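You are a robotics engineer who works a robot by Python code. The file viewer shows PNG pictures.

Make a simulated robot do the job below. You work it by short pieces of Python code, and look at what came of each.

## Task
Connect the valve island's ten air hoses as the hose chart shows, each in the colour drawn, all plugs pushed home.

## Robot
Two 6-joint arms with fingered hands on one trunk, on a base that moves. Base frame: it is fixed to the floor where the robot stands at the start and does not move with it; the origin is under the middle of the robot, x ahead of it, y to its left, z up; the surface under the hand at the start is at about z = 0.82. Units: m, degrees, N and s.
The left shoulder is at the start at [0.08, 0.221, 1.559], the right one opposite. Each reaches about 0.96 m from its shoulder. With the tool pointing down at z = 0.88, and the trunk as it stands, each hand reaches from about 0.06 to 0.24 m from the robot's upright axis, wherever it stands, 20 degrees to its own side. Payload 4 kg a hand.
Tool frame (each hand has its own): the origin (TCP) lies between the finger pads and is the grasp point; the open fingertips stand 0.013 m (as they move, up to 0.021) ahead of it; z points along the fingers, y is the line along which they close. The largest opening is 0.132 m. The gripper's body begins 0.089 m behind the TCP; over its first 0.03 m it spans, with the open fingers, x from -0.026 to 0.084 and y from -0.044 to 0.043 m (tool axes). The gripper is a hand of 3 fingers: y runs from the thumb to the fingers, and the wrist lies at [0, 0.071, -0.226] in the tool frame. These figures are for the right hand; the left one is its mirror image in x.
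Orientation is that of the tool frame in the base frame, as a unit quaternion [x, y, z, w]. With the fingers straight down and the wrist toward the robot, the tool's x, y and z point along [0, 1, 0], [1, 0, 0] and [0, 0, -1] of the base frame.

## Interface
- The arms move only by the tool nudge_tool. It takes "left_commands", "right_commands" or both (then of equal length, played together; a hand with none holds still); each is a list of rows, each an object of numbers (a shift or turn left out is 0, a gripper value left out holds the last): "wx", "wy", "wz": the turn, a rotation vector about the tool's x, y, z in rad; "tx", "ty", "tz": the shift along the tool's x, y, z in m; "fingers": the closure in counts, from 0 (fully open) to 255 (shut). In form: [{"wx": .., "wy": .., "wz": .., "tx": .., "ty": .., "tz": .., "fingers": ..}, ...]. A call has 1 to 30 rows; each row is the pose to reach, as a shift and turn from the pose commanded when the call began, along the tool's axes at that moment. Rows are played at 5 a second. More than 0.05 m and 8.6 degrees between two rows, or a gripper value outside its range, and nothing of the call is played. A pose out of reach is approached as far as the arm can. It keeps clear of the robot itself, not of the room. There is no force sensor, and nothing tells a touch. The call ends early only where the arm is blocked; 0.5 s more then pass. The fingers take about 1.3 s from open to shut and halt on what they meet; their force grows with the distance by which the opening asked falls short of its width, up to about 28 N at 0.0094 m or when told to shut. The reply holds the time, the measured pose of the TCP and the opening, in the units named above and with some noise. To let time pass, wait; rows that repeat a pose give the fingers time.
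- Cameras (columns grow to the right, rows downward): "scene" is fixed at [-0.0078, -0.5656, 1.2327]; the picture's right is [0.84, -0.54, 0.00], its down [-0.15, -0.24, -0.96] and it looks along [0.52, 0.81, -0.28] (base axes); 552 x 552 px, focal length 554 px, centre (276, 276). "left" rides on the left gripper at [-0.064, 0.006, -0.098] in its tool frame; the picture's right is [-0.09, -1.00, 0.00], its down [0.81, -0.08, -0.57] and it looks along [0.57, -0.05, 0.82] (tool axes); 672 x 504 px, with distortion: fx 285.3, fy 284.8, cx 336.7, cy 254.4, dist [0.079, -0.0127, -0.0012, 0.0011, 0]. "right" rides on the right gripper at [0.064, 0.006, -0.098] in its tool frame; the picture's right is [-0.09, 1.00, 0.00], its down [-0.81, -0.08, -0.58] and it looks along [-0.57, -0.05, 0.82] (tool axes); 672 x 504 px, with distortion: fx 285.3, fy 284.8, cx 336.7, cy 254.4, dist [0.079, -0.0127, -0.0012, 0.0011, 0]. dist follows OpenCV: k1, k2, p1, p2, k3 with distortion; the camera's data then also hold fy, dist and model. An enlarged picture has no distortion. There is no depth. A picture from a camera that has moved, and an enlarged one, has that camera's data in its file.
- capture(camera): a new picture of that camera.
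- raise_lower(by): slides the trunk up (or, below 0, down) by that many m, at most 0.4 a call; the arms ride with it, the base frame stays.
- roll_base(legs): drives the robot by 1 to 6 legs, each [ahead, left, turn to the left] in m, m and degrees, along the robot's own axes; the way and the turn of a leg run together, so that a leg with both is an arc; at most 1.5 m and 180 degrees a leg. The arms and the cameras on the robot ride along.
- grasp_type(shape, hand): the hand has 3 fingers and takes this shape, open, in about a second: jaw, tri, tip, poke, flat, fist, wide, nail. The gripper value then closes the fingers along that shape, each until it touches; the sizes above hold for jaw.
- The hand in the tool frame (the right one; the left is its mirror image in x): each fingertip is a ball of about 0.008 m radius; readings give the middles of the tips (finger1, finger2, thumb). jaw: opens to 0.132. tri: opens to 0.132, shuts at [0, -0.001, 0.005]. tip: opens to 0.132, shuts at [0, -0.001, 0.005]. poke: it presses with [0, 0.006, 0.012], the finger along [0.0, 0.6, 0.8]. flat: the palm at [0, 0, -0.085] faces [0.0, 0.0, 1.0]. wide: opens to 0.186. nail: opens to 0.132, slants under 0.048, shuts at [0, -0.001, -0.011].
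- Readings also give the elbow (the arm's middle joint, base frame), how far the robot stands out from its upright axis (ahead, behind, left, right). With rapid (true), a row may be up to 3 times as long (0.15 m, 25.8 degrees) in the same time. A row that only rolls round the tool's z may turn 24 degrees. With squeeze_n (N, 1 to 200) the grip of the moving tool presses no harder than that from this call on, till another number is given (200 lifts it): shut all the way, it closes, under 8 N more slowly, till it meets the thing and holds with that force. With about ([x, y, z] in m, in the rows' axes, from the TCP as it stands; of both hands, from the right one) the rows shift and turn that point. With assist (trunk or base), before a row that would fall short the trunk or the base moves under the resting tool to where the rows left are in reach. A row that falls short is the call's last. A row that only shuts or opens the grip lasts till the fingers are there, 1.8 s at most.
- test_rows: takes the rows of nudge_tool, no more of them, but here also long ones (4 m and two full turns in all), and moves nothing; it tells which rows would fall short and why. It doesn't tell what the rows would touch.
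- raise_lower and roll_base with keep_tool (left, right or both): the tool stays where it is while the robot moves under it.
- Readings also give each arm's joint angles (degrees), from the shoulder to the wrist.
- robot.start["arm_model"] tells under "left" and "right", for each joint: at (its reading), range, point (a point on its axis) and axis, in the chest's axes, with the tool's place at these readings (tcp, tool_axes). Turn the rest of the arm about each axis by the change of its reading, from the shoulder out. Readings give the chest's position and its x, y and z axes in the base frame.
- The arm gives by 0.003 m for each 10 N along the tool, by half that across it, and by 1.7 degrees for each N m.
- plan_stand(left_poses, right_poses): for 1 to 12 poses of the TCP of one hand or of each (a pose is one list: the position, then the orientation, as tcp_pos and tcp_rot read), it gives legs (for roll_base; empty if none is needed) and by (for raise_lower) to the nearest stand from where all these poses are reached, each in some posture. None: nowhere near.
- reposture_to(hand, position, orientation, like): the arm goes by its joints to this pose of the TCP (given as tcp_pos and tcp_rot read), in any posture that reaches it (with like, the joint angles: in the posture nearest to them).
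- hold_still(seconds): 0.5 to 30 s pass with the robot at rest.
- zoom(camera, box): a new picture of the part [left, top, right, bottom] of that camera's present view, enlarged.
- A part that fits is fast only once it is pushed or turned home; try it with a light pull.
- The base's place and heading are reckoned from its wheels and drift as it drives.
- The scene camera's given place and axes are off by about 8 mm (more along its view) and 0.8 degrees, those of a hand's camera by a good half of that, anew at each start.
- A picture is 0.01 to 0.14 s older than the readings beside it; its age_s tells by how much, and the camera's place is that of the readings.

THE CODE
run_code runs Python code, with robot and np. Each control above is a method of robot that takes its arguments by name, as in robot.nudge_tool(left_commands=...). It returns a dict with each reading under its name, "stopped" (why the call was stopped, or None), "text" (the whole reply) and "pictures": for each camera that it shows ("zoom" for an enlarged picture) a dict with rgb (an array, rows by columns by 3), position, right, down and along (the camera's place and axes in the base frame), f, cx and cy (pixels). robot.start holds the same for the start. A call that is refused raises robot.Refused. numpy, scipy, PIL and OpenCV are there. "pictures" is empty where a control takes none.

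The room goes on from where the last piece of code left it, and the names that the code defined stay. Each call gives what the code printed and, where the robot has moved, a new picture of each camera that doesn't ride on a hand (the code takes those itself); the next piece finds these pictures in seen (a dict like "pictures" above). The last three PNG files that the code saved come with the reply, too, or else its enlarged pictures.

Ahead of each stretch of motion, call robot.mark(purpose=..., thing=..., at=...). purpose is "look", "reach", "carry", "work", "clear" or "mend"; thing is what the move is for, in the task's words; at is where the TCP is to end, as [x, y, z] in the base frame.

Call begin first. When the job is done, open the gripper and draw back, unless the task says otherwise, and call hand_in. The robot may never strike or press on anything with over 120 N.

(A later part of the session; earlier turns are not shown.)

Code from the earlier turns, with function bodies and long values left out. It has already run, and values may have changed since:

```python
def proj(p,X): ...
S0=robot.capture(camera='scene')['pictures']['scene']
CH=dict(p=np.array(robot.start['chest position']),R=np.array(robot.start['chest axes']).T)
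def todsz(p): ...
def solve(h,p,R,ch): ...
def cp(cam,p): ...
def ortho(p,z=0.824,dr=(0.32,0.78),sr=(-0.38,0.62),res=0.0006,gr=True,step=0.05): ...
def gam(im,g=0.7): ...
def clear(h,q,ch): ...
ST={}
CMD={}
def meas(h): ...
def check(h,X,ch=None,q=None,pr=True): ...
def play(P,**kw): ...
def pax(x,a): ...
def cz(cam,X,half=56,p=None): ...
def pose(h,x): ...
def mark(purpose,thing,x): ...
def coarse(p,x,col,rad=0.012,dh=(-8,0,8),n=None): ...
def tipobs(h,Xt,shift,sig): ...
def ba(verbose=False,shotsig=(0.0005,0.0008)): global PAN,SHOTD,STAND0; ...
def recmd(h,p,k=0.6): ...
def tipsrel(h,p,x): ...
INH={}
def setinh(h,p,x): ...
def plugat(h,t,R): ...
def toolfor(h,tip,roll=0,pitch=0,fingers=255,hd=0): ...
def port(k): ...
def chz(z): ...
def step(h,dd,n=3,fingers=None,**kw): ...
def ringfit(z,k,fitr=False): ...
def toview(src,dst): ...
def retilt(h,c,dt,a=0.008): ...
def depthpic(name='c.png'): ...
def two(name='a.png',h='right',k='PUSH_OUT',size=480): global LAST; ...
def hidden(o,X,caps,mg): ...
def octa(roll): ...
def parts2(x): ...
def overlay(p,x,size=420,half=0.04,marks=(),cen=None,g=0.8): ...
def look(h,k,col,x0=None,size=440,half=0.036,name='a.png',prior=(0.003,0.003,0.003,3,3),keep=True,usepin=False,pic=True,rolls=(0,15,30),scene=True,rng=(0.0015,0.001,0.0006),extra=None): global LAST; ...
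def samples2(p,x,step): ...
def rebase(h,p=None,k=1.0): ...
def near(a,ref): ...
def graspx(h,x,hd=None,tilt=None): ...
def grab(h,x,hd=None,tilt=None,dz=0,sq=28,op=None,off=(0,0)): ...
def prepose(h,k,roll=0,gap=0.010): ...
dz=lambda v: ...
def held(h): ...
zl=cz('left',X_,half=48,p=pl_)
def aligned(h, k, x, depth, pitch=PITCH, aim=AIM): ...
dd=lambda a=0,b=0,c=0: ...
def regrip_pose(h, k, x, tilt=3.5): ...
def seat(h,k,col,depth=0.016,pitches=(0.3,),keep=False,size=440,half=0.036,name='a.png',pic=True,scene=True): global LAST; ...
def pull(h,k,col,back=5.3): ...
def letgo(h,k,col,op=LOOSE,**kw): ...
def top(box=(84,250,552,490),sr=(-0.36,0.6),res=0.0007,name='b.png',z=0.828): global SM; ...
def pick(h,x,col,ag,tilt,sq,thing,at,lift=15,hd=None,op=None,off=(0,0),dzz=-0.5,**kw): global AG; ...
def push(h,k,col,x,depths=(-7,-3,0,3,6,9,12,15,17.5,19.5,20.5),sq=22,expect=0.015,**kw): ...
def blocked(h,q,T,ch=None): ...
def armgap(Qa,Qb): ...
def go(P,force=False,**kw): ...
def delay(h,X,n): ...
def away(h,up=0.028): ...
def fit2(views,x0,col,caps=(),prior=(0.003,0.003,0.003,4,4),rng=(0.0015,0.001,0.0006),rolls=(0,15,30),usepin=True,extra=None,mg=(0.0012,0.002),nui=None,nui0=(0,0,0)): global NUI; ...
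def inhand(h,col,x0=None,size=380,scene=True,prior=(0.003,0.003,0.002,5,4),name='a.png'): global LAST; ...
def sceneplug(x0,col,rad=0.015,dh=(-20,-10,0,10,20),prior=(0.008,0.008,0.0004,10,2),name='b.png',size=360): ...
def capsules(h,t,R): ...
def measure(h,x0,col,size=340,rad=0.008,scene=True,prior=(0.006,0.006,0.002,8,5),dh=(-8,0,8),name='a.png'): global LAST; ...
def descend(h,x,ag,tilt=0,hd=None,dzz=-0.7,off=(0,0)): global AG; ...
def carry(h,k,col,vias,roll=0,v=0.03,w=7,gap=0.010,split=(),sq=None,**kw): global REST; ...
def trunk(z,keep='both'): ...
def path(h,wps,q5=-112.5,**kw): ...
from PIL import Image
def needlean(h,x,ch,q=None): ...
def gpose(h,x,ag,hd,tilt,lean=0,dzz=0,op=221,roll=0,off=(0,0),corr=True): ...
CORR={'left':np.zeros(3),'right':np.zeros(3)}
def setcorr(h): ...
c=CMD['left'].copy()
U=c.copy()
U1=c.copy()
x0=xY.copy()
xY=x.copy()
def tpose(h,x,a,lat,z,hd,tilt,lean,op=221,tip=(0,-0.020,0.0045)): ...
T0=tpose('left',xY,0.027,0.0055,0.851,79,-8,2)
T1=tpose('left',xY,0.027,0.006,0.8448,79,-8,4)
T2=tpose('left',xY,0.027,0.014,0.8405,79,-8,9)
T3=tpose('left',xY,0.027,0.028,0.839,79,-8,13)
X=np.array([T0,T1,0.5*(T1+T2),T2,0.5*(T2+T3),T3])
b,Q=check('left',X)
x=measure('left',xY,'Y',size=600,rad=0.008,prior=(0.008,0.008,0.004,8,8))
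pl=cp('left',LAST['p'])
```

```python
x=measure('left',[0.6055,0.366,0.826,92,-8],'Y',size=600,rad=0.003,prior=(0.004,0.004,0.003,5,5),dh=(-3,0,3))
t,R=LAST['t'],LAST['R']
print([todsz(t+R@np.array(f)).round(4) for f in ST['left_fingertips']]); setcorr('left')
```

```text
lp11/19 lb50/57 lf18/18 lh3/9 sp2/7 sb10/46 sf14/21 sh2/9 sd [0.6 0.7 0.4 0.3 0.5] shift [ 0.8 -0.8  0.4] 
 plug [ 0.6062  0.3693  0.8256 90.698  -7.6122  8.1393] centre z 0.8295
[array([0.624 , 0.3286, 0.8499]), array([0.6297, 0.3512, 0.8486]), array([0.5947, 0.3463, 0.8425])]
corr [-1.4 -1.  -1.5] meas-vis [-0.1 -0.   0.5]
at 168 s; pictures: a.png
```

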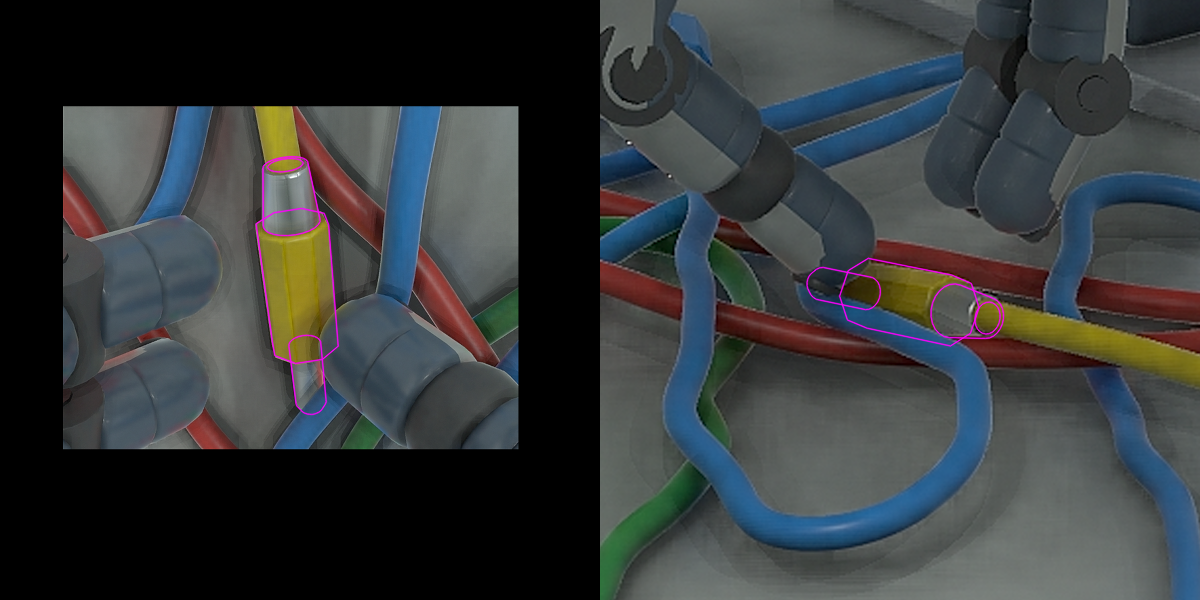

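```python
cen=t+R@np.array([0,0,0.003])
zs=cz('scene',cen,half=46,p=S0)
from PIL import ImageDraw
def mag(z,X,half=0.03,size=900,pts=(),g=0.6):
    uv=proj(z,X); f=z['f']; r=half*f/np.dot(X-z['position'],z['along'])
    im=Image.fromarray(gam(z['rgb'],g)).transform((size,size),Image.EXTENT,(uv[0]-r+0.5,uv[1]-r+0.5,uv[0]+r+0.5,uv[1]+r+0.5),Image.BICUBIC); dr=ImageDraw.Draw(im)
    for P,rad in pts:
        q=(np.array(proj(z,P))-uv+r)*size/(2*r); rr=rad*f/np.dot(P-z['position'],z['along'])*size/(2*r); dr.ellipse([q[0]-rr,q[1]-rr,q[0]+rr,q[1]+rr],outline=(255,0,255))
    return np.array(im)
Image.fromarray(mag(zs,cen,pts=[(t+R@np.array(f),0.008) for f in ST['left_fingertips']])).save('a.png')
zl=cz('left',cen,half=70,p=LAST['p'])
Image.fromarray(mag(zl,cen,pts=[(meas('left')[0]+meas('left')[1]@np.array(f),0.008) for f in ST['left_fingertips']])).save('b.png')
```

```text
Traceback (most recent call last):
  File "code114", line 10, in <module>
    Image.fromarray(mag(zs,cen,pts=[(t+R@np.array(f),0.008) for f in ST['left_fingertips']])).save('a.png')
                    ~~~^^^^^^^^^^^^^^^^^^^^^^^^^^^^^^^^^^^^^^^^^^^^^^^^^^^^^^^^^^^^^^^^^^^^^
  File "code114", line 6, in mag
    im=Image.fromarray(gam(z['rgb'],g)).transform((size,size),Image.EXTENT,(uv[0]-r+0.5,uv[1]-r+0.5,uv[0]+r+0.5,uv[1]+r+0.5),Image.BICUBIC); dr=ImageDraw.Draw(im)
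                                                                                        ~~^^^
IndexError: index 1 is out of bounds for axis 0 with size 1
at 168 s; pictures: 544_zoom.png
```

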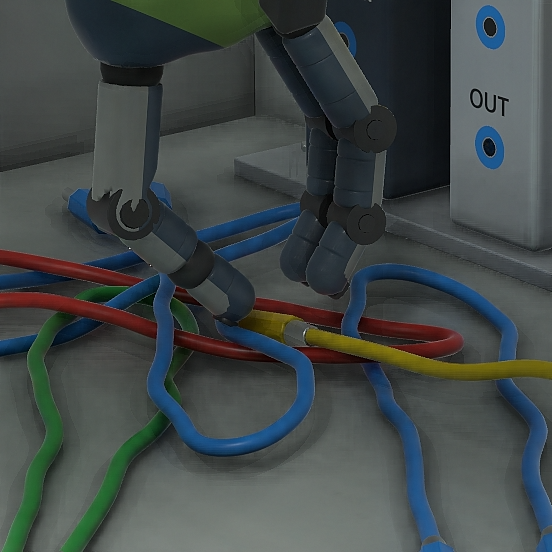

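```python
def mag(z,X,half=0.03,size=900,pts=(),g=0.6):
    uv=np.ravel(proj(z,X)); f=z['f']; r=half*f/np.dot(X-z['position'],z['along'])
    im=Image.fromarray(gam(z['rgb'],g)).transform((size,size),Image.EXTENT,(uv[0]-r+0.5,uv[1]-r+0.5,uv[0]+r+0.5,uv[1]+r+0.5),Image.BICUBIC); dr=ImageDraw.Draw(im)
    for P,rad in pts:
        q=(np.ravel(proj(z,P))-uv+r)*size/(2*r); rr=rad*f/np.dot(P-z['position'],z['along'])*size/(2*r); dr.ellipse([q[0]-rr,q[1]-rr,q[0]+rr,q[1]+rr],outline=(255,0,255))
    return np.array(im)
zl=cz('left',cen,half=70,p=LAST['p'])
Image.fromarray(mag(zs,cen,half=0.035,pts=[(t+R@np.array(f),0.008) for f in ST['left_fingertips']])).save('a.png')
Image.fromarray(mag(zl,cen,half=0.035,pts=[(meas('left')[0]+meas('left')[1]@np.array(f),0.008) for f in ST['left_fingertips']])).save('b.png')
```

```text
at 168 s; pictures: a.png, b.png
```

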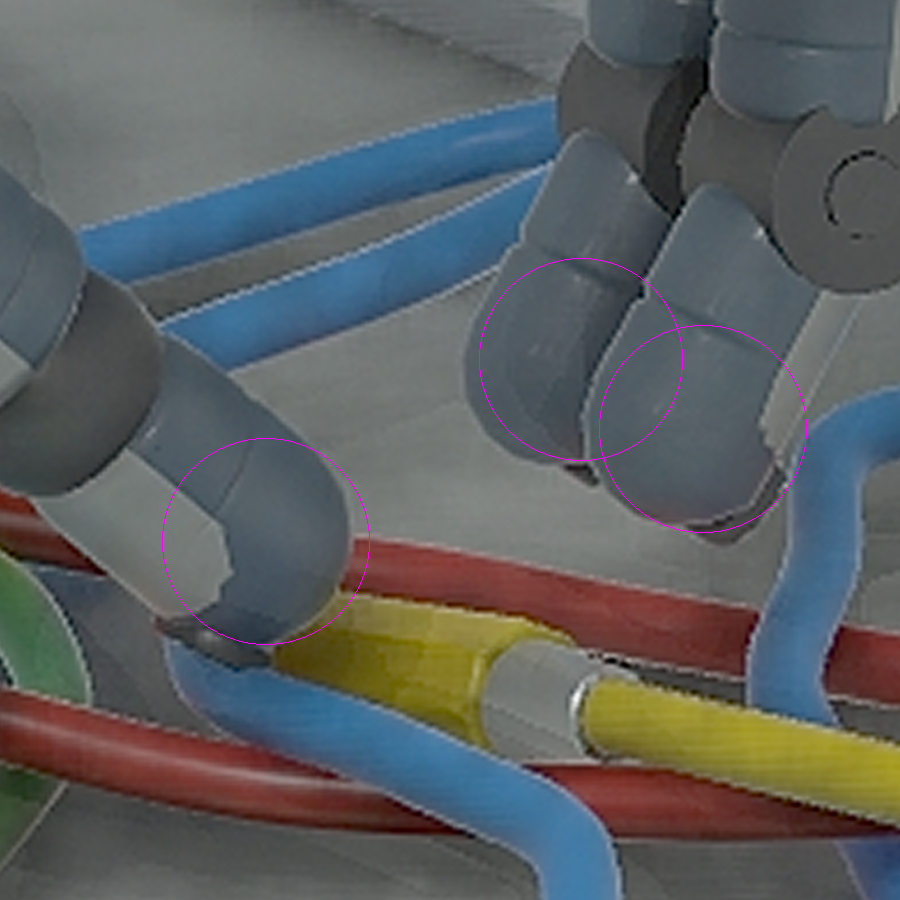

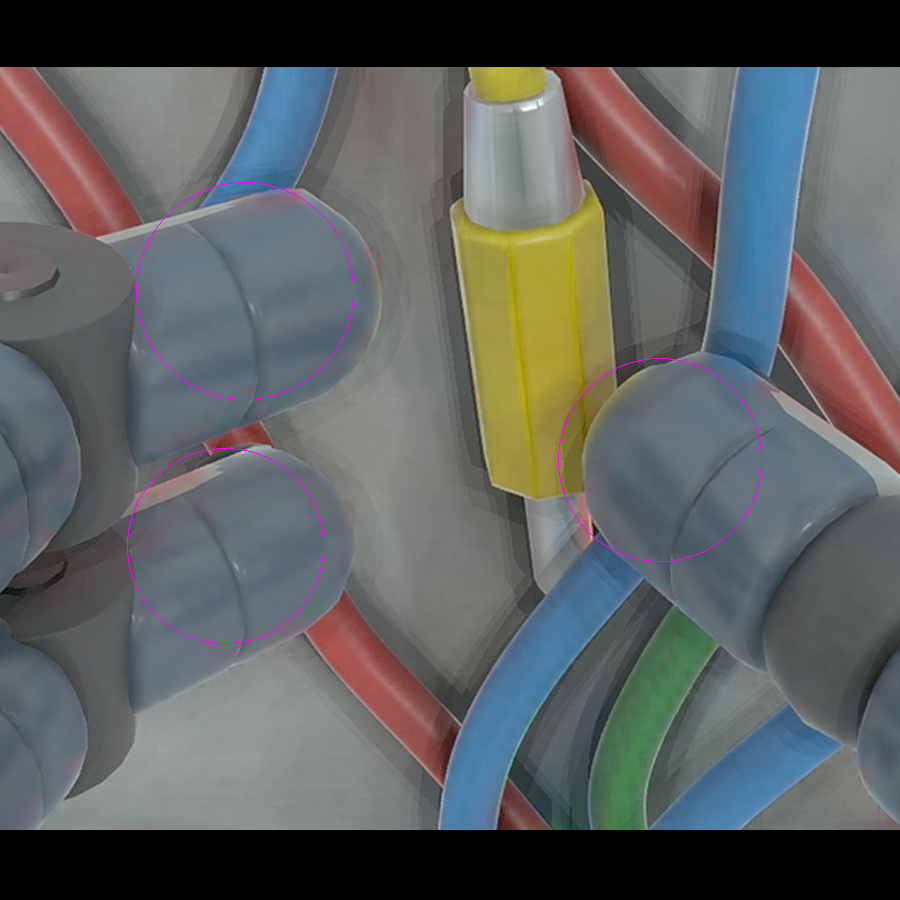

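```python
xY=x.copy()
INH['left']=(np.array([0.0285,-0.0018,0.0085]),np.array([1,0,0.]))
for roll in (0,8,14,20):
    pre=prepose('left','2B',roll); out=[]
    for zt in (1.33,1.35,1.38,1.41,1.44,1.473):
        q=solve('left',*pose('left',pre+dd(26)),chz(zt)); q1=solve('left',*pose('left',pre),chz(zt))
        out.append(None if q is None or q1 is None else (zt,round(q[2]),round(q1[4]),round(clear('left',q,chz(zt)),3)))
    print(roll,pre.round(3),out)
```

```text
0 [  0.695   0.131   0.875   0.      0.4     0.    255.      0.   ] [(1.33, 29, -108, np.float64(0.004)), (1.35, 19, -105, np.float64(0.004)), None, None, None, None]
8 [  0.695   0.132   0.875   0.      0.4    -8.    255.      0.   ] [(1.33, 40, -108, np.float64(0.004)), (1.35, 36, -105, np.float64(0.004)), (1.38, 25, -100, np.float64(0.004)), None, None, None]
14 [  0.695   0.133   0.875   0.      0.4   -14.    255.      0.   ] [(1.33, 46, -107, np.float64(0.004)), (1.35, 42, -104, np.float64(0.004)), (1.38, 34, -100, np.float64(0.004)), (1.41, 19, -94, np.float64(0.004)), None, None]
20 [  0.695   0.134   0.875   0.      0.4   -20.    255.      0.   ] [(1.33, 49, -106, np.float64(0.004)), (1.35, 46, -103, np.float64(0.004)), (1.38, 39, -99, np.float64(0.004)), (1.41, 29, -93, np.float64(0.004)), None, None]
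at 168 s; pictures: none, as the robot has not moved
```

```python
CORR['left']=np.array([-0.0008,-0.0005,0.0008])
tp=(0,-0.0178,0.0045); xY[1]-=0.001
W1=tpose('left',xY,0.026,0.0115,0.8465,83,-8,12,op=230,tip=tp)
W1b=tpose('left',xY,0.0285,0.0085,0.8445,88,-8,12,op=230,tip=tp)
W2=tpose('left',xY,0.0285,0.0075,0.8395,90,-8,12,op=230,tip=tp)
W3=tpose('left',xY,0.0285,0.0075,0.835,90,-8,12,op=230,tip=tp)
W4=tpose('left',xY,0.0285,0.0105,0.831,90,-8,10,op=230,tip=tp)
X=np.array([W1,W1b,W2,W3,W4]); print(X.round(4)); mark('mend','yellow hose plug',W4)
go({'left':X},squeeze_n=9)
x0=xY.copy(); x0[0]+=0.004
x=inhand('left','Y',x0,size=600); print(x.round(4),ST['left_gripper_width'],ST['left_fingertips'],(todsz(meas('left')[0])-CMD['left'][:3]).round(4))
```

```text
[[  0.6106   0.3403   0.8553  83.      -8.       0.     230.      12.    ]
 [  0.6137   0.3394   0.8534  88.      -8.       0.     230.      12.    ]
 [  0.6147   0.3401   0.8484  90.      -8.       0.     230.      12.    ]
 [  0.6147   0.3401   0.8439  90.      -8.       0.     230.      12.    ]
 [  0.612    0.34     0.8393  90.      -8.       0.     230.      10.    ]]
left 5 rows; unreachable [] margin 1@0 clear 0.080@4 q end [   6.   30.   50.    4. -111.   -9.] max dq 5.0
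lp7/27 lb14/56 lf15/17 lh2/9 sb9/27 sf14/24 sh2/9 sd [0.5 0.6 0.5 0.4 0.8] shift [ 0.7 -0.6 -0.1]
in hand: tip [29.3 -1.3 10.5] dir [ 0.995  0.094 -0.036]
tips [[40.0, -17.0, 10.4], [15.4, -15.8, 9.4], [30.0, 11.1, 6.3]] roll 23.0
[ 0.6142  0.3685  0.827  83.4964 -4.8141 22.6652] 0.0124 [[-0.0125, 0.0134, 0.0049], [0.0122, 0.0144, 0.0048], [0.0001, -0.0139, 0.0033]] [0.001  0.0012 0.0026]
at 170 s; pictures: scene, a.png
```

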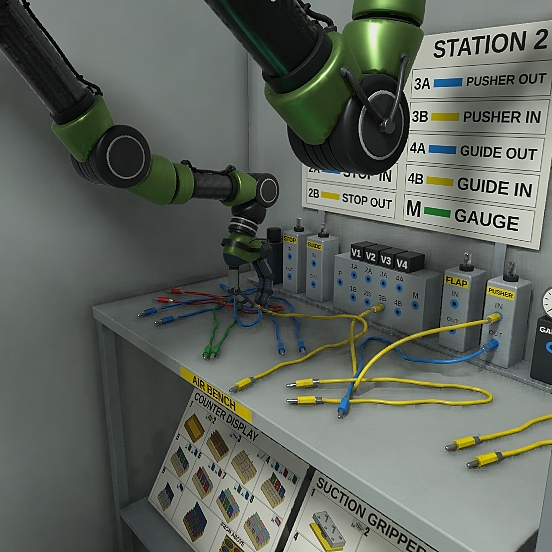

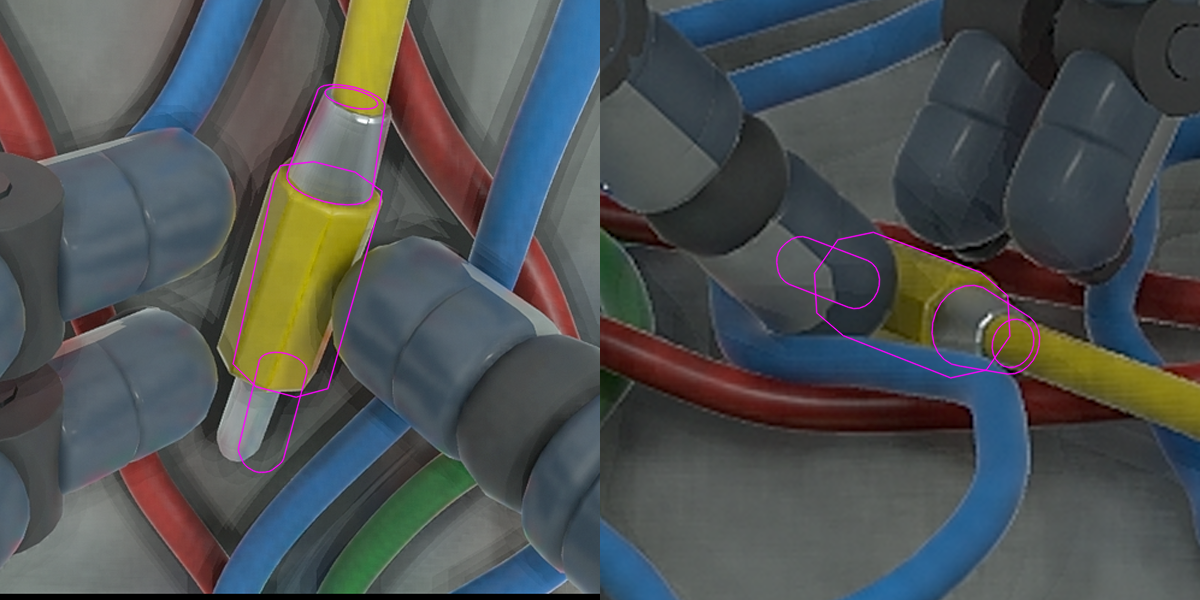

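```python
c=CMD['left'].copy(); t0,R0=pose('left',c); cl=todsz(t0+R0@[0,0,0.005]); print(cl)
def cpose(h,P,hd,tilt,lean,op,roll=0):
    y=np.array([0,0,0,hd,tilt,roll,op,lean],float); y[:3]=np.array(P)-todsz(pose(h,y)[1]@[0,0,0.005]); return y
P=cl.copy(); P[0]-=0.0005
A1=cpose('left',[P[0],P[1],0.834],86,-8,5,228); A2=cpose('left',[P[0],P[1],0.8335],85,-8,2,210); A3=cpose('left',[P[0],P[1],0.8330],85,-8,2,184)
A4=cpose('left',[P[0],P[1],0.8385],85,-8,2,184); A5=cpose('left',[P[0]+0.001,P[1],0.8385],85,-8,2,222); A6=cpose('left',[P[0]+0.001,P[1],0.8315],85,-8,2,224)
go({'left':np.array([A1,A2,A3,A4,A5,A6])},squeeze_n=9)
x0=x.copy(); x0[3]=81
x=inhand('left','Y',x0,size=600,prior=(0.004,0.004,0.002,7,4)); print(x.round(4),ST['left_gripper_width'],ST['left_fingertips'],(todsz(meas('left')[0])-CMD['left'][:3]).round(4))
```

```text
[0.6128 0.3393 0.8344]
left 6 rows; unreachable [] margin 4@0 clear 0.044@5 q end [   5.   42.   26.    0. -107.  -13.] max dq 10.0
lp27/27 lb37/59 lf19/19 lh9/9 sb16/26 sf13/23 sh8/9 sd [0.5 0.6 0.4 0.2 0.5] shift [-0.   0.2 -0.3]
in hand: tip [25.7 -1.9  8.9] dir [0.999 0.035 0.033]
tips [[37.2, -17.8, 3.3], [13.2, -17.4, 4.9], [27.2, 11.8, 4.0]] roll -2.0
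[ 0.6139  0.365   0.8247 82.761  -9.6114 -1.9629] 0.0174 [[-0.012, 0.0147, 0.0051], [0.012, 0.0152, 0.0042], [-0.001, -0.0145, 0.0035]] [-0.0002  0.0009  0.0003]
at 174 s; pictures: scene, a.png
```

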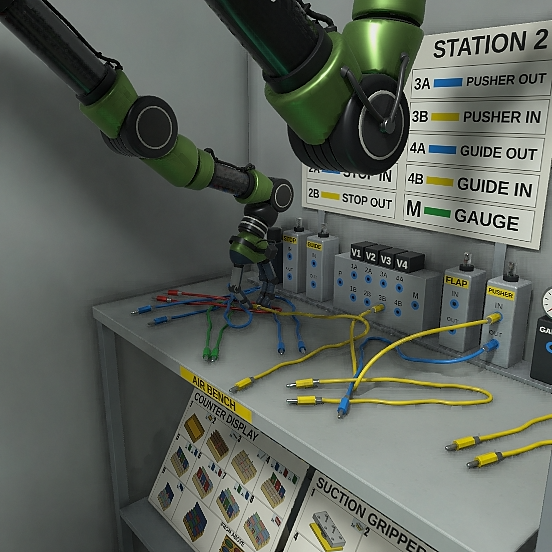

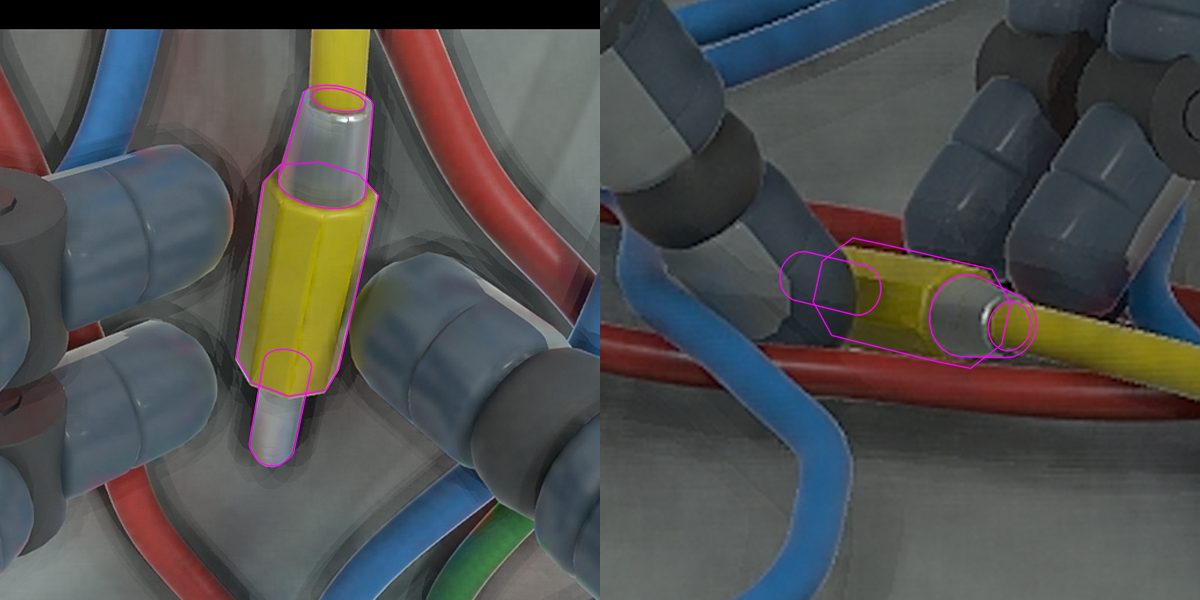

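```python
xY=x.copy(); setcorr('left'); CORR['left'][2]=0.0005
S1=gpose('left',xY,0.031,83.5,-7.5,2,3.2,op=226); S2=gpose('left',xY,0.0378,83,-7,2,2.0,op=226); S3=gpose('left',xY,0.0378,83,-7,1.5,0.6,op=226); S4=S3.copy(); S4[6]=255
print(CMD['left'].round(4),S3.round(4))
go({'left':np.array([S1,S2,S3,S4])},squeeze_n=14); print(ST['left_fingertips'],(todsz(meas('left')[0])-CMD['left'][:3]).round(4))
c=CMD['left'].copy(); mark('carry','yellow hose plug to STOP OUT',port('STOP_OUT')-[0.03,0,0])
e=c+dz(15); e[7]=0; e[3]=80
play({'left':np.array([c+dz(1.5),c+dz(6),e])}); print(ST['left_fingertips'],held('left'))
x0=xY[:5].copy(); x0[2]+=0.015; x0[3]=80; x0[0]+=0.002
x=inhand('left','Y',x0,size=600)
```

```text
corr [-0.1 -0.8 -0.6] meas-vis [-0.2  0.1 -0.3]
[  0.6132   0.34     0.8365  85.      -8.       0.     224.       2.    ] [  0.6091   0.3279   0.8371  83.      -7.       0.     226.       1.5   ]
left 4 rows; unreachable [] margin 5@1 clear 0.046@2 q end [   3.   41.   30.   -1. -109.  -12.] max dq 3.0
[[-0.0117, 0.0119, 0.0049], [0.0125, 0.0121, 0.0049], [0.0003, -0.0111, 0.0028]] [-0.0005  0.0004  0.0001]
[[-0.0117, 0.0119, 0.0049], [0.0125, 0.0121, 0.0049], [0.0003, -0.0111, 0.0028]] True
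lp9/25 lb8/33 sb13/15 sf2/13 sd [0.7 1.1 1.2 0.6 1.5] shift [ 0.   0.2 -0.2]
in hand: tip [38.4 -1.2  8.7] dir [ 0.999 -0.016  0.035]
tips [[50.4, -12.3, 2.1], [26.2, -12.9, 2.9], [38.1, 10.5, 4.6]] roll 42.0
at 177 s; pictures: scene, a.png
```

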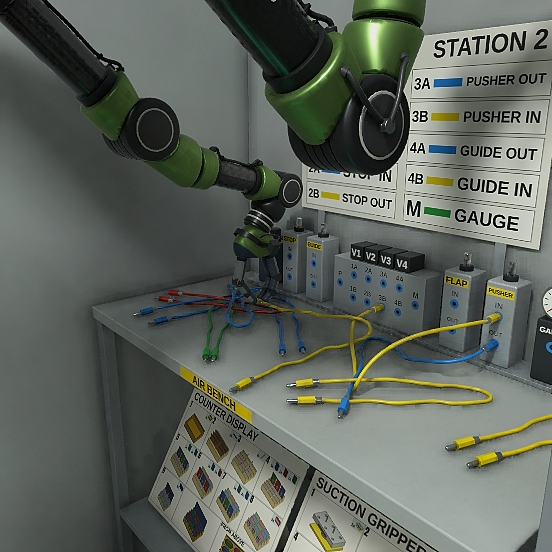

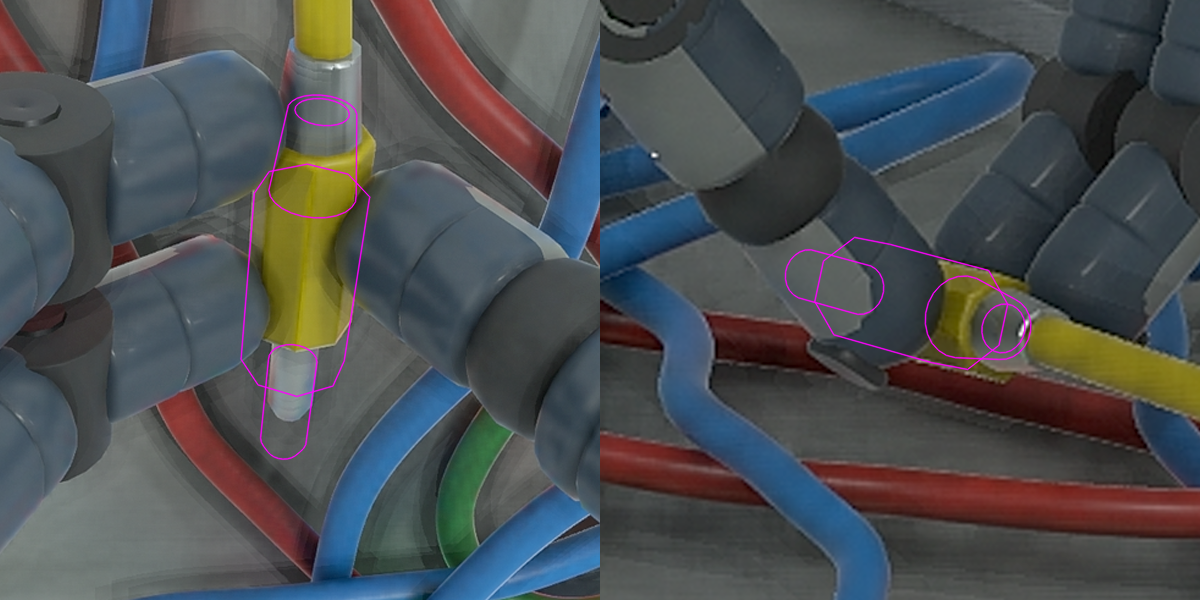

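```python
x0=x[:5].copy(); x0[:3]=pax(x,0.006)
x=inhand('left','Y',x0,size=600,prior=(0.003,0.003,0.003,5,5)); print(x.round(4),ST['left_gripper_width'])
```

```text
lp24/24 lb24/27 lf10/11 lh9/9 sb21/21 sf12/22 sh7/10 sd [0.5 0.6 0.3 0.3 0.5] shift [ 1.  -0.7 -0.6]
in hand: tip [30.9 -1.3  8.2] dir [ 0.999 -0.032  0.026]
tips [[43.1, -11.9, 2.1], [18.9, -12.9, 2.7], [30.4, 10.7, 4.6]] roll 4.0
[ 0.6131  0.3571  0.8407 81.7823 -8.3115  4.2261] 0.0084
at 177 s; pictures: a.png
```

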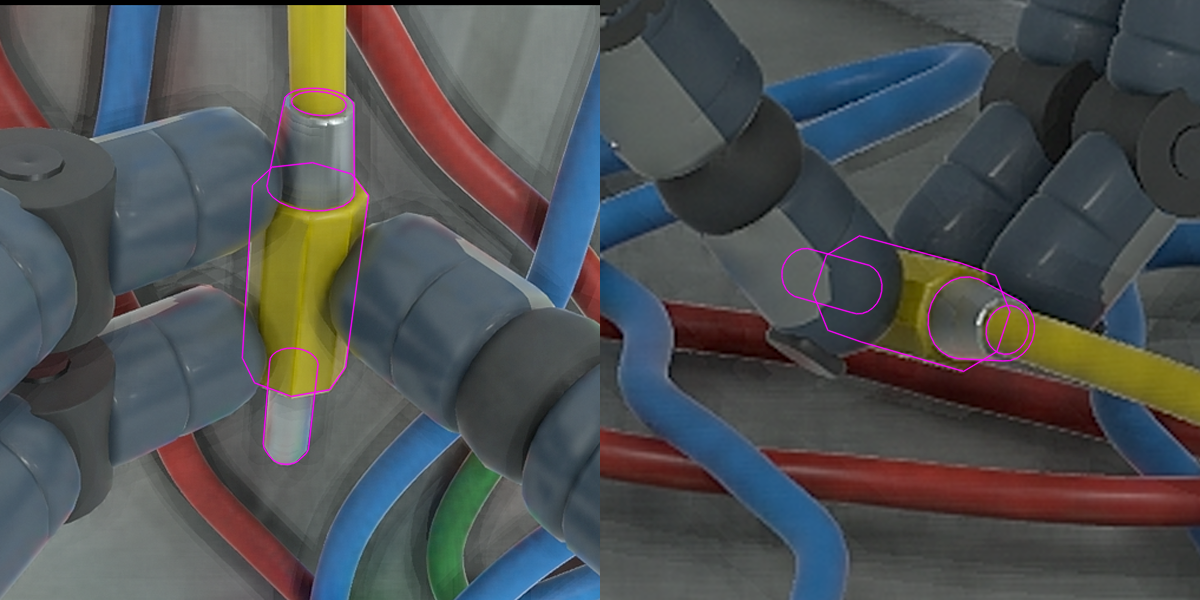

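```python
rebase('left',LAST['p'])
for roll in (0,6,12):
    pre=prepose('left','STOP_OUT',roll); q=solve('left',*pose('left',pre+dd(21)),CH); print(roll,pre.round(3),None if q is None else q.round(0))
pre=prepose('left','STOP_OUT',12)
V1=np.array([0.628,0.372,0.861,62,-4,-2,255,0]); V2=np.array([0.662,0.378,0.869,24,-0.5,-8,255,0])
X=path('left',[V1,V2,pre],v=0.02,w=7); print(X.round(3)); b,Q=check('left',X)
```

```text
0 [  0.693   0.367   0.874  -1.818   1.887   0.    255.      0.   ] [ -2.  45.  28. -42. -76. -77.]
6 [  0.693   0.368   0.874  -1.653   2.069  -6.    255.      0.   ] [  0.  44.  31. -35. -75. -82.]
12 [  0.693   0.369   0.874  -1.469   2.232 -12.    255.      0.   ] [  3.  44.  32. -29. -74. -86.]
[[  0.61    0.332   0.853  78.925  -6.795  -0.104 255.      2.775]
 [  0.612   0.34    0.855  76.539  -6.346  -0.342 255.      8.93 ]
 [  0.618   0.354   0.857  71.801  -5.486  -0.841 255.      7.986]
 [  0.624   0.368   0.86   66.037  -4.55   -1.5   255.      3.199]
 [  0.63    0.373   0.862  59.467  -3.701  -2.334 255.      0.2  ]
 [  0.637   0.375   0.863  52.584  -2.983  -3.328 255.      0.   ]
 [  0.643   0.376   0.865  45.739  -2.369  -4.41  255.      0.   ]
 [  0.648   0.377   0.866  38.907  -1.805  -5.542 255.      0.   ]
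 [  0.654   0.378   0.867  32.088  -1.241  -6.684 255.      0.   ]
 [  0.661   0.378   0.869  25.281  -0.626  -7.797 255.      0.   ]
 [  0.668   0.377   0.87   18.486   0.06   -8.868 255.      0.   ]
 [  0.676   0.375   0.871  11.707   0.775  -9.933 255.      0.   ]
 [  0.684   0.372   0.873   4.943   1.513 -10.995 255.      0.   ]
 [  0.69    0.37    0.874   0.554   2.004 -11.683 255.      0.   ]
 [  0.693   0.369   0.874  -1.469   2.232 -12.    255.      0.   ]]
left 15 rows; unreachable [] margin 1@0 clear 0.033@4 q end [  3.  37.  45. -28. -79. -89.] max dq 12.0
at 177 s; pictures: none, as the robot has not moved
```

```python
pre=prepose('left','STOP_OUT',4)
V1=np.array([0.628,0.374,0.860,60,-4,-1,255,0]); V2=np.array([0.660,0.378,0.869,24,-0.5,-3,255,0])
X=path('left',[V1],v=0.02,w=7); print(X[:,7].round(1)); go({'left':X}); print(ST['left_fingertips'],held('left'))
x=inhand('left','Y',size=600)
```

```text
[ 2.3  7.5 10.6  6.9  3.   0.7  0.1]
left 7 rows; unreachable [] margin 1@0 clear 0.030@6 q end [   3.   43.   29.  -18. -107.  -35.] max dq 11.0
[[-0.0117, 0.0119, 0.0049], [0.0118, 0.0106, 0.0049], [0.0003, -0.0111, 0.0028]] True
lp23/23 lb19/25 lf6/10 lh10/10 sb9/10 sf11/18 sh7/10 sd [0.5 0.7 0.4 0.2 0.5] shift [ 0.3 -0.7 -0.7]
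in hand: tip [30.8 -3.   8.5] dir [ 0.996 -0.081  0.03 ]
tips [[43.7, -11.4, 2.5], [20.2, -12.0, 3.2], [30.0, 10.6, 4.7]] roll 6.0
at 179 s; pictures: scene, a.png
```

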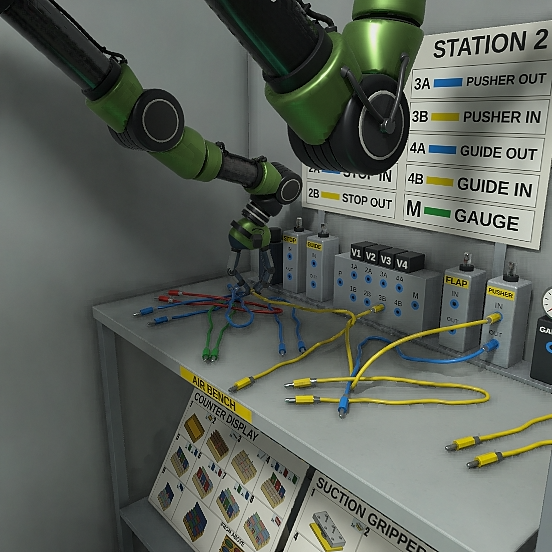

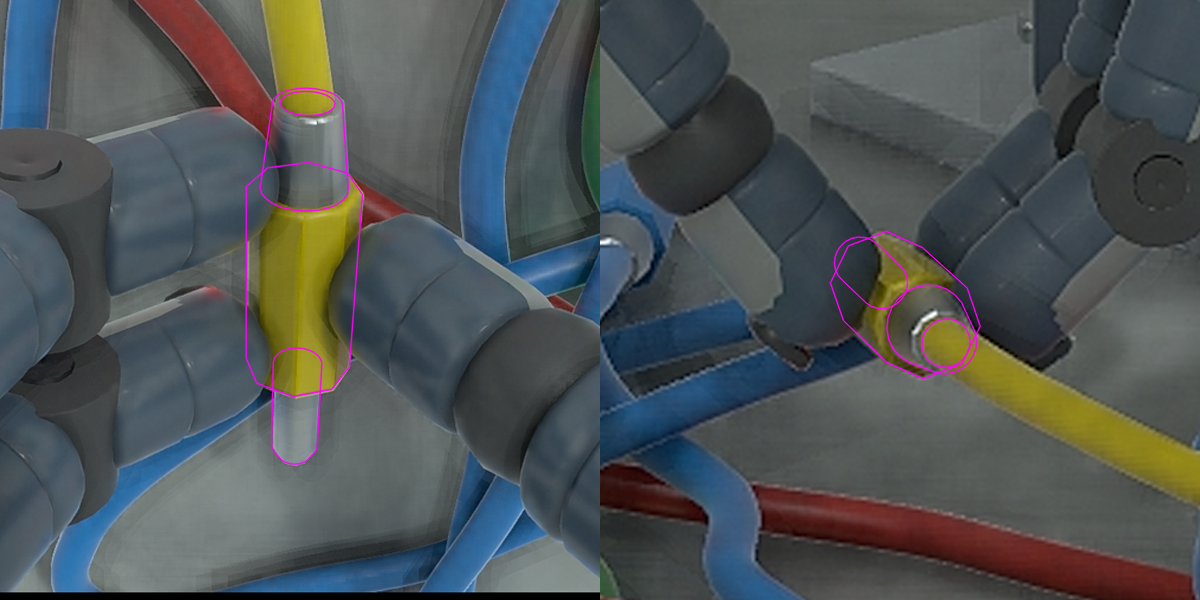

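```python
z1=robot.zoom(camera='scene',box=[320,280,412,372])
Image.fromarray(gam(z1['pictures']['zoom']['rgb'],0.8)).save('a.png')
top(sr=(-0.2,0.6))
```

```text
at 179 s; pictures: a.png, b.png
```

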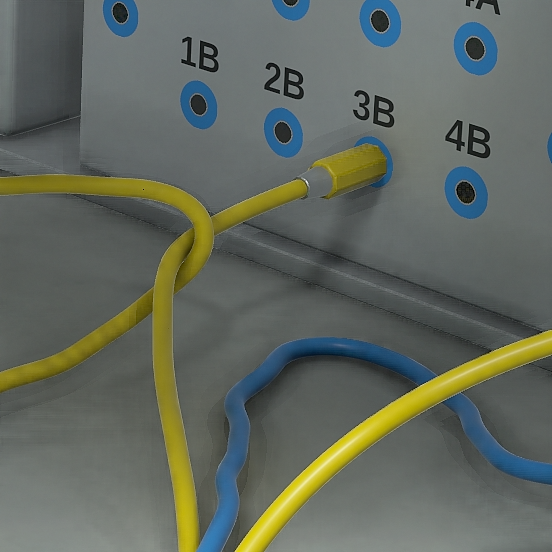

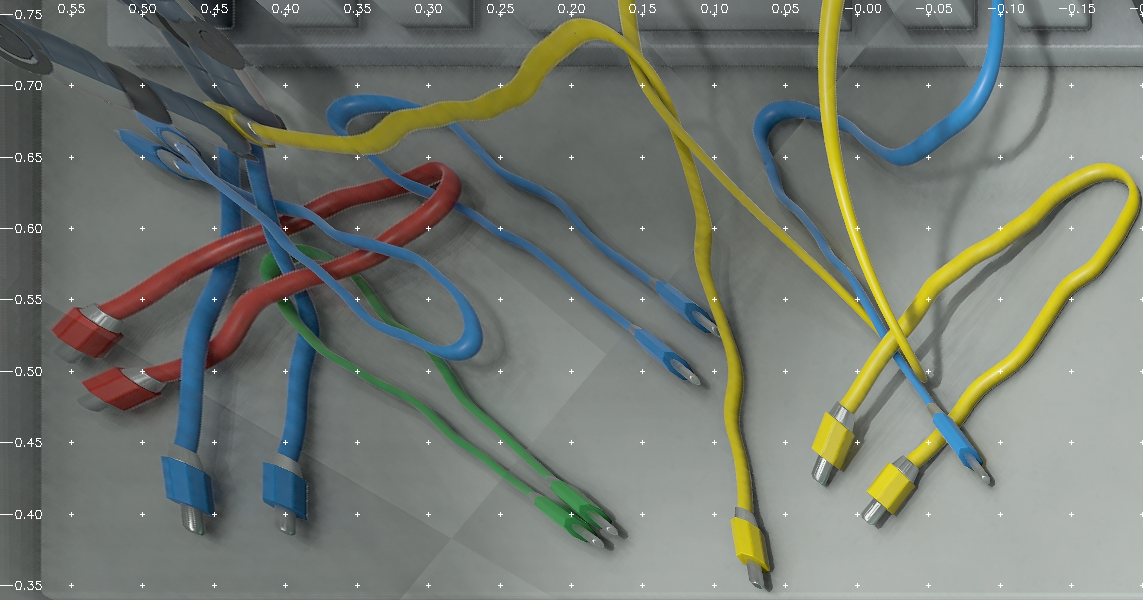

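```python
V=np.array([0.612,0.435,0.872,88,-3,0,255,0])
V0=np.array([0.622,0.392,0.866,76,-3,0,255,0])
X=path('left',[V0,V],v=0.02,w=7); print(X.round(3)); mark('work','yellow hose, draw slack',V); go({'left':X},squeeze_n=18); print(ST['left_fingertips'],held('left'))
x=inhand('left','Y',size=500)
z1=robot.zoom(camera='scene',box=[230,270,400,440])
Image.fromarray(gam(z1['pictures']['zoom']['rgb'],0.8)).resize((828,828),Image.LANCZOS).save('b.png')
```

```text
[[  0.627   0.375   0.861  63.023  -3.744  -0.744 255.      0.156]
 [  0.625   0.381   0.863  69.264  -3.259  -0.259 255.      2.519]
 [  0.623   0.389   0.865  74.445  -3.018  -0.018 255.      6.958]
 [  0.62    0.4     0.867  79.325  -3.      0.    255.     11.599]
 [  0.616   0.417   0.87   84.325  -3.      0.    255.     14.774]
 [  0.613   0.429   0.871  86.927  -3.      0.    255.     15.702]
 [  0.612   0.435   0.872  88.     -3.      0.    255.     15.969]]
left 7 rows; unreachable [] margin 2@3 clear 0.029@0 q end [  14.   26.   63.   -5. -113.  -18.] max dq 11.0
[[-0.0123, 0.0037, 0.0044], [0.013, 0.0026, 0.0037], [-0.0002, -0.0009, 0.0008]] False
sp4/7 sd [1.8 2.5 1.  4.2 3.1] shift [-0.1 -0.8 -0.9]
in hand: tip [31.3 -0.9  7.3] dir [ 0.998 -0.053  0.021]
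tips [[43.9, -1.6, 2.6], [18.5, -1.5, 3.8], [31.6, 3.2, 5.2]] roll 22.0
at 181 s; pictures: scene, a.png, b.png
```

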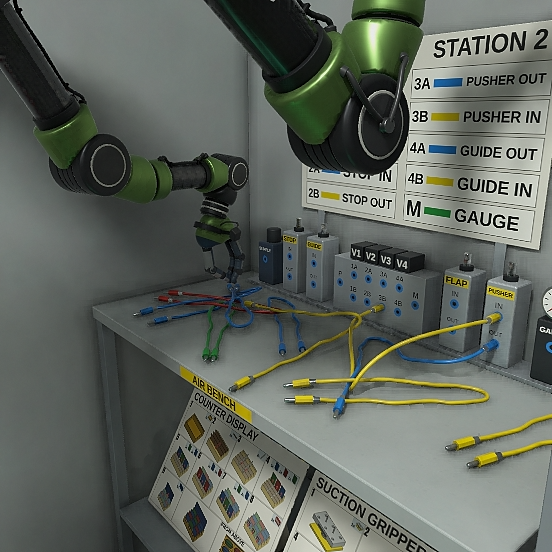

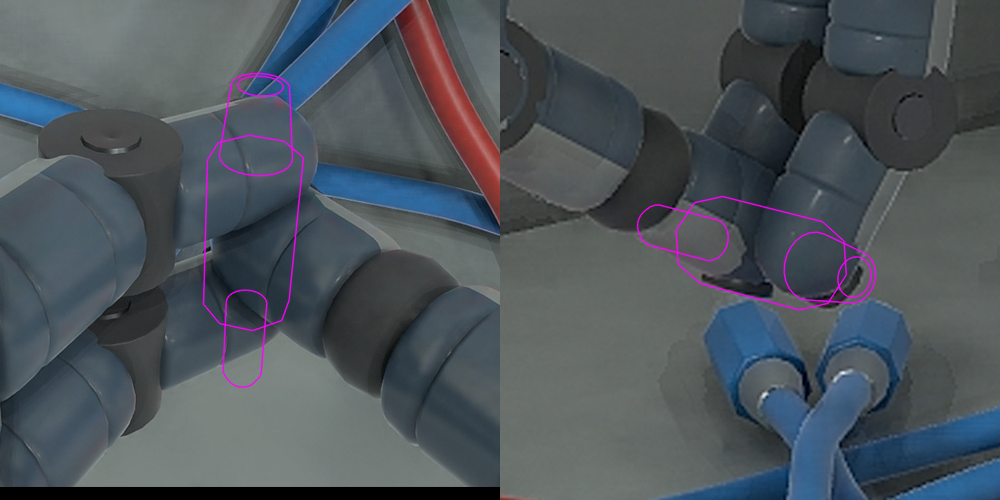

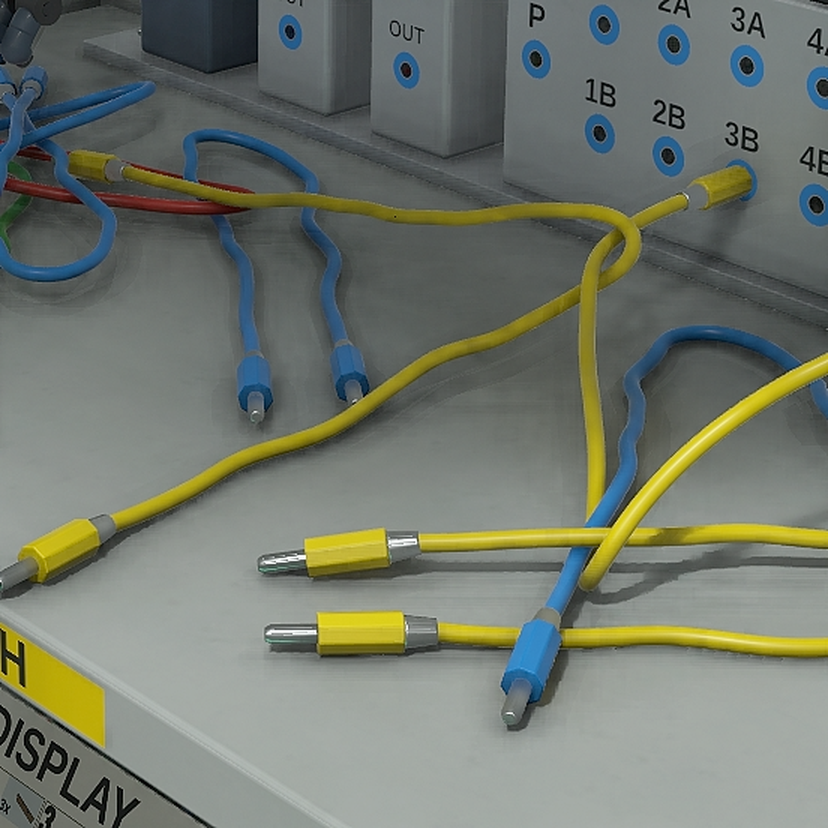

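```python
p=robot.capture(camera='left')['pictures']['left']
Image.fromarray(gam(p['rgb'],0.75)).resize((1344,1008),Image.LANCZOS).save('a.png')
z2=robot.zoom(camera='scene',box=[185,262,277,354]); Image.fromarray(gam(z2['pictures']['zoom']['rgb'],0.7)).resize((1104,1104),Image.BICUBIC).save('b.png')
z2=robot.zoom(camera='scene',box=[310,330,402,422]); Image.fromarray(gam(z2['pictures']['zoom']['rgb'],0.8)).resize((828,828),Image.BICUBIC).save('c.png')
```

```text
at 181 s; pictures: a.png, b.png, c.png
```

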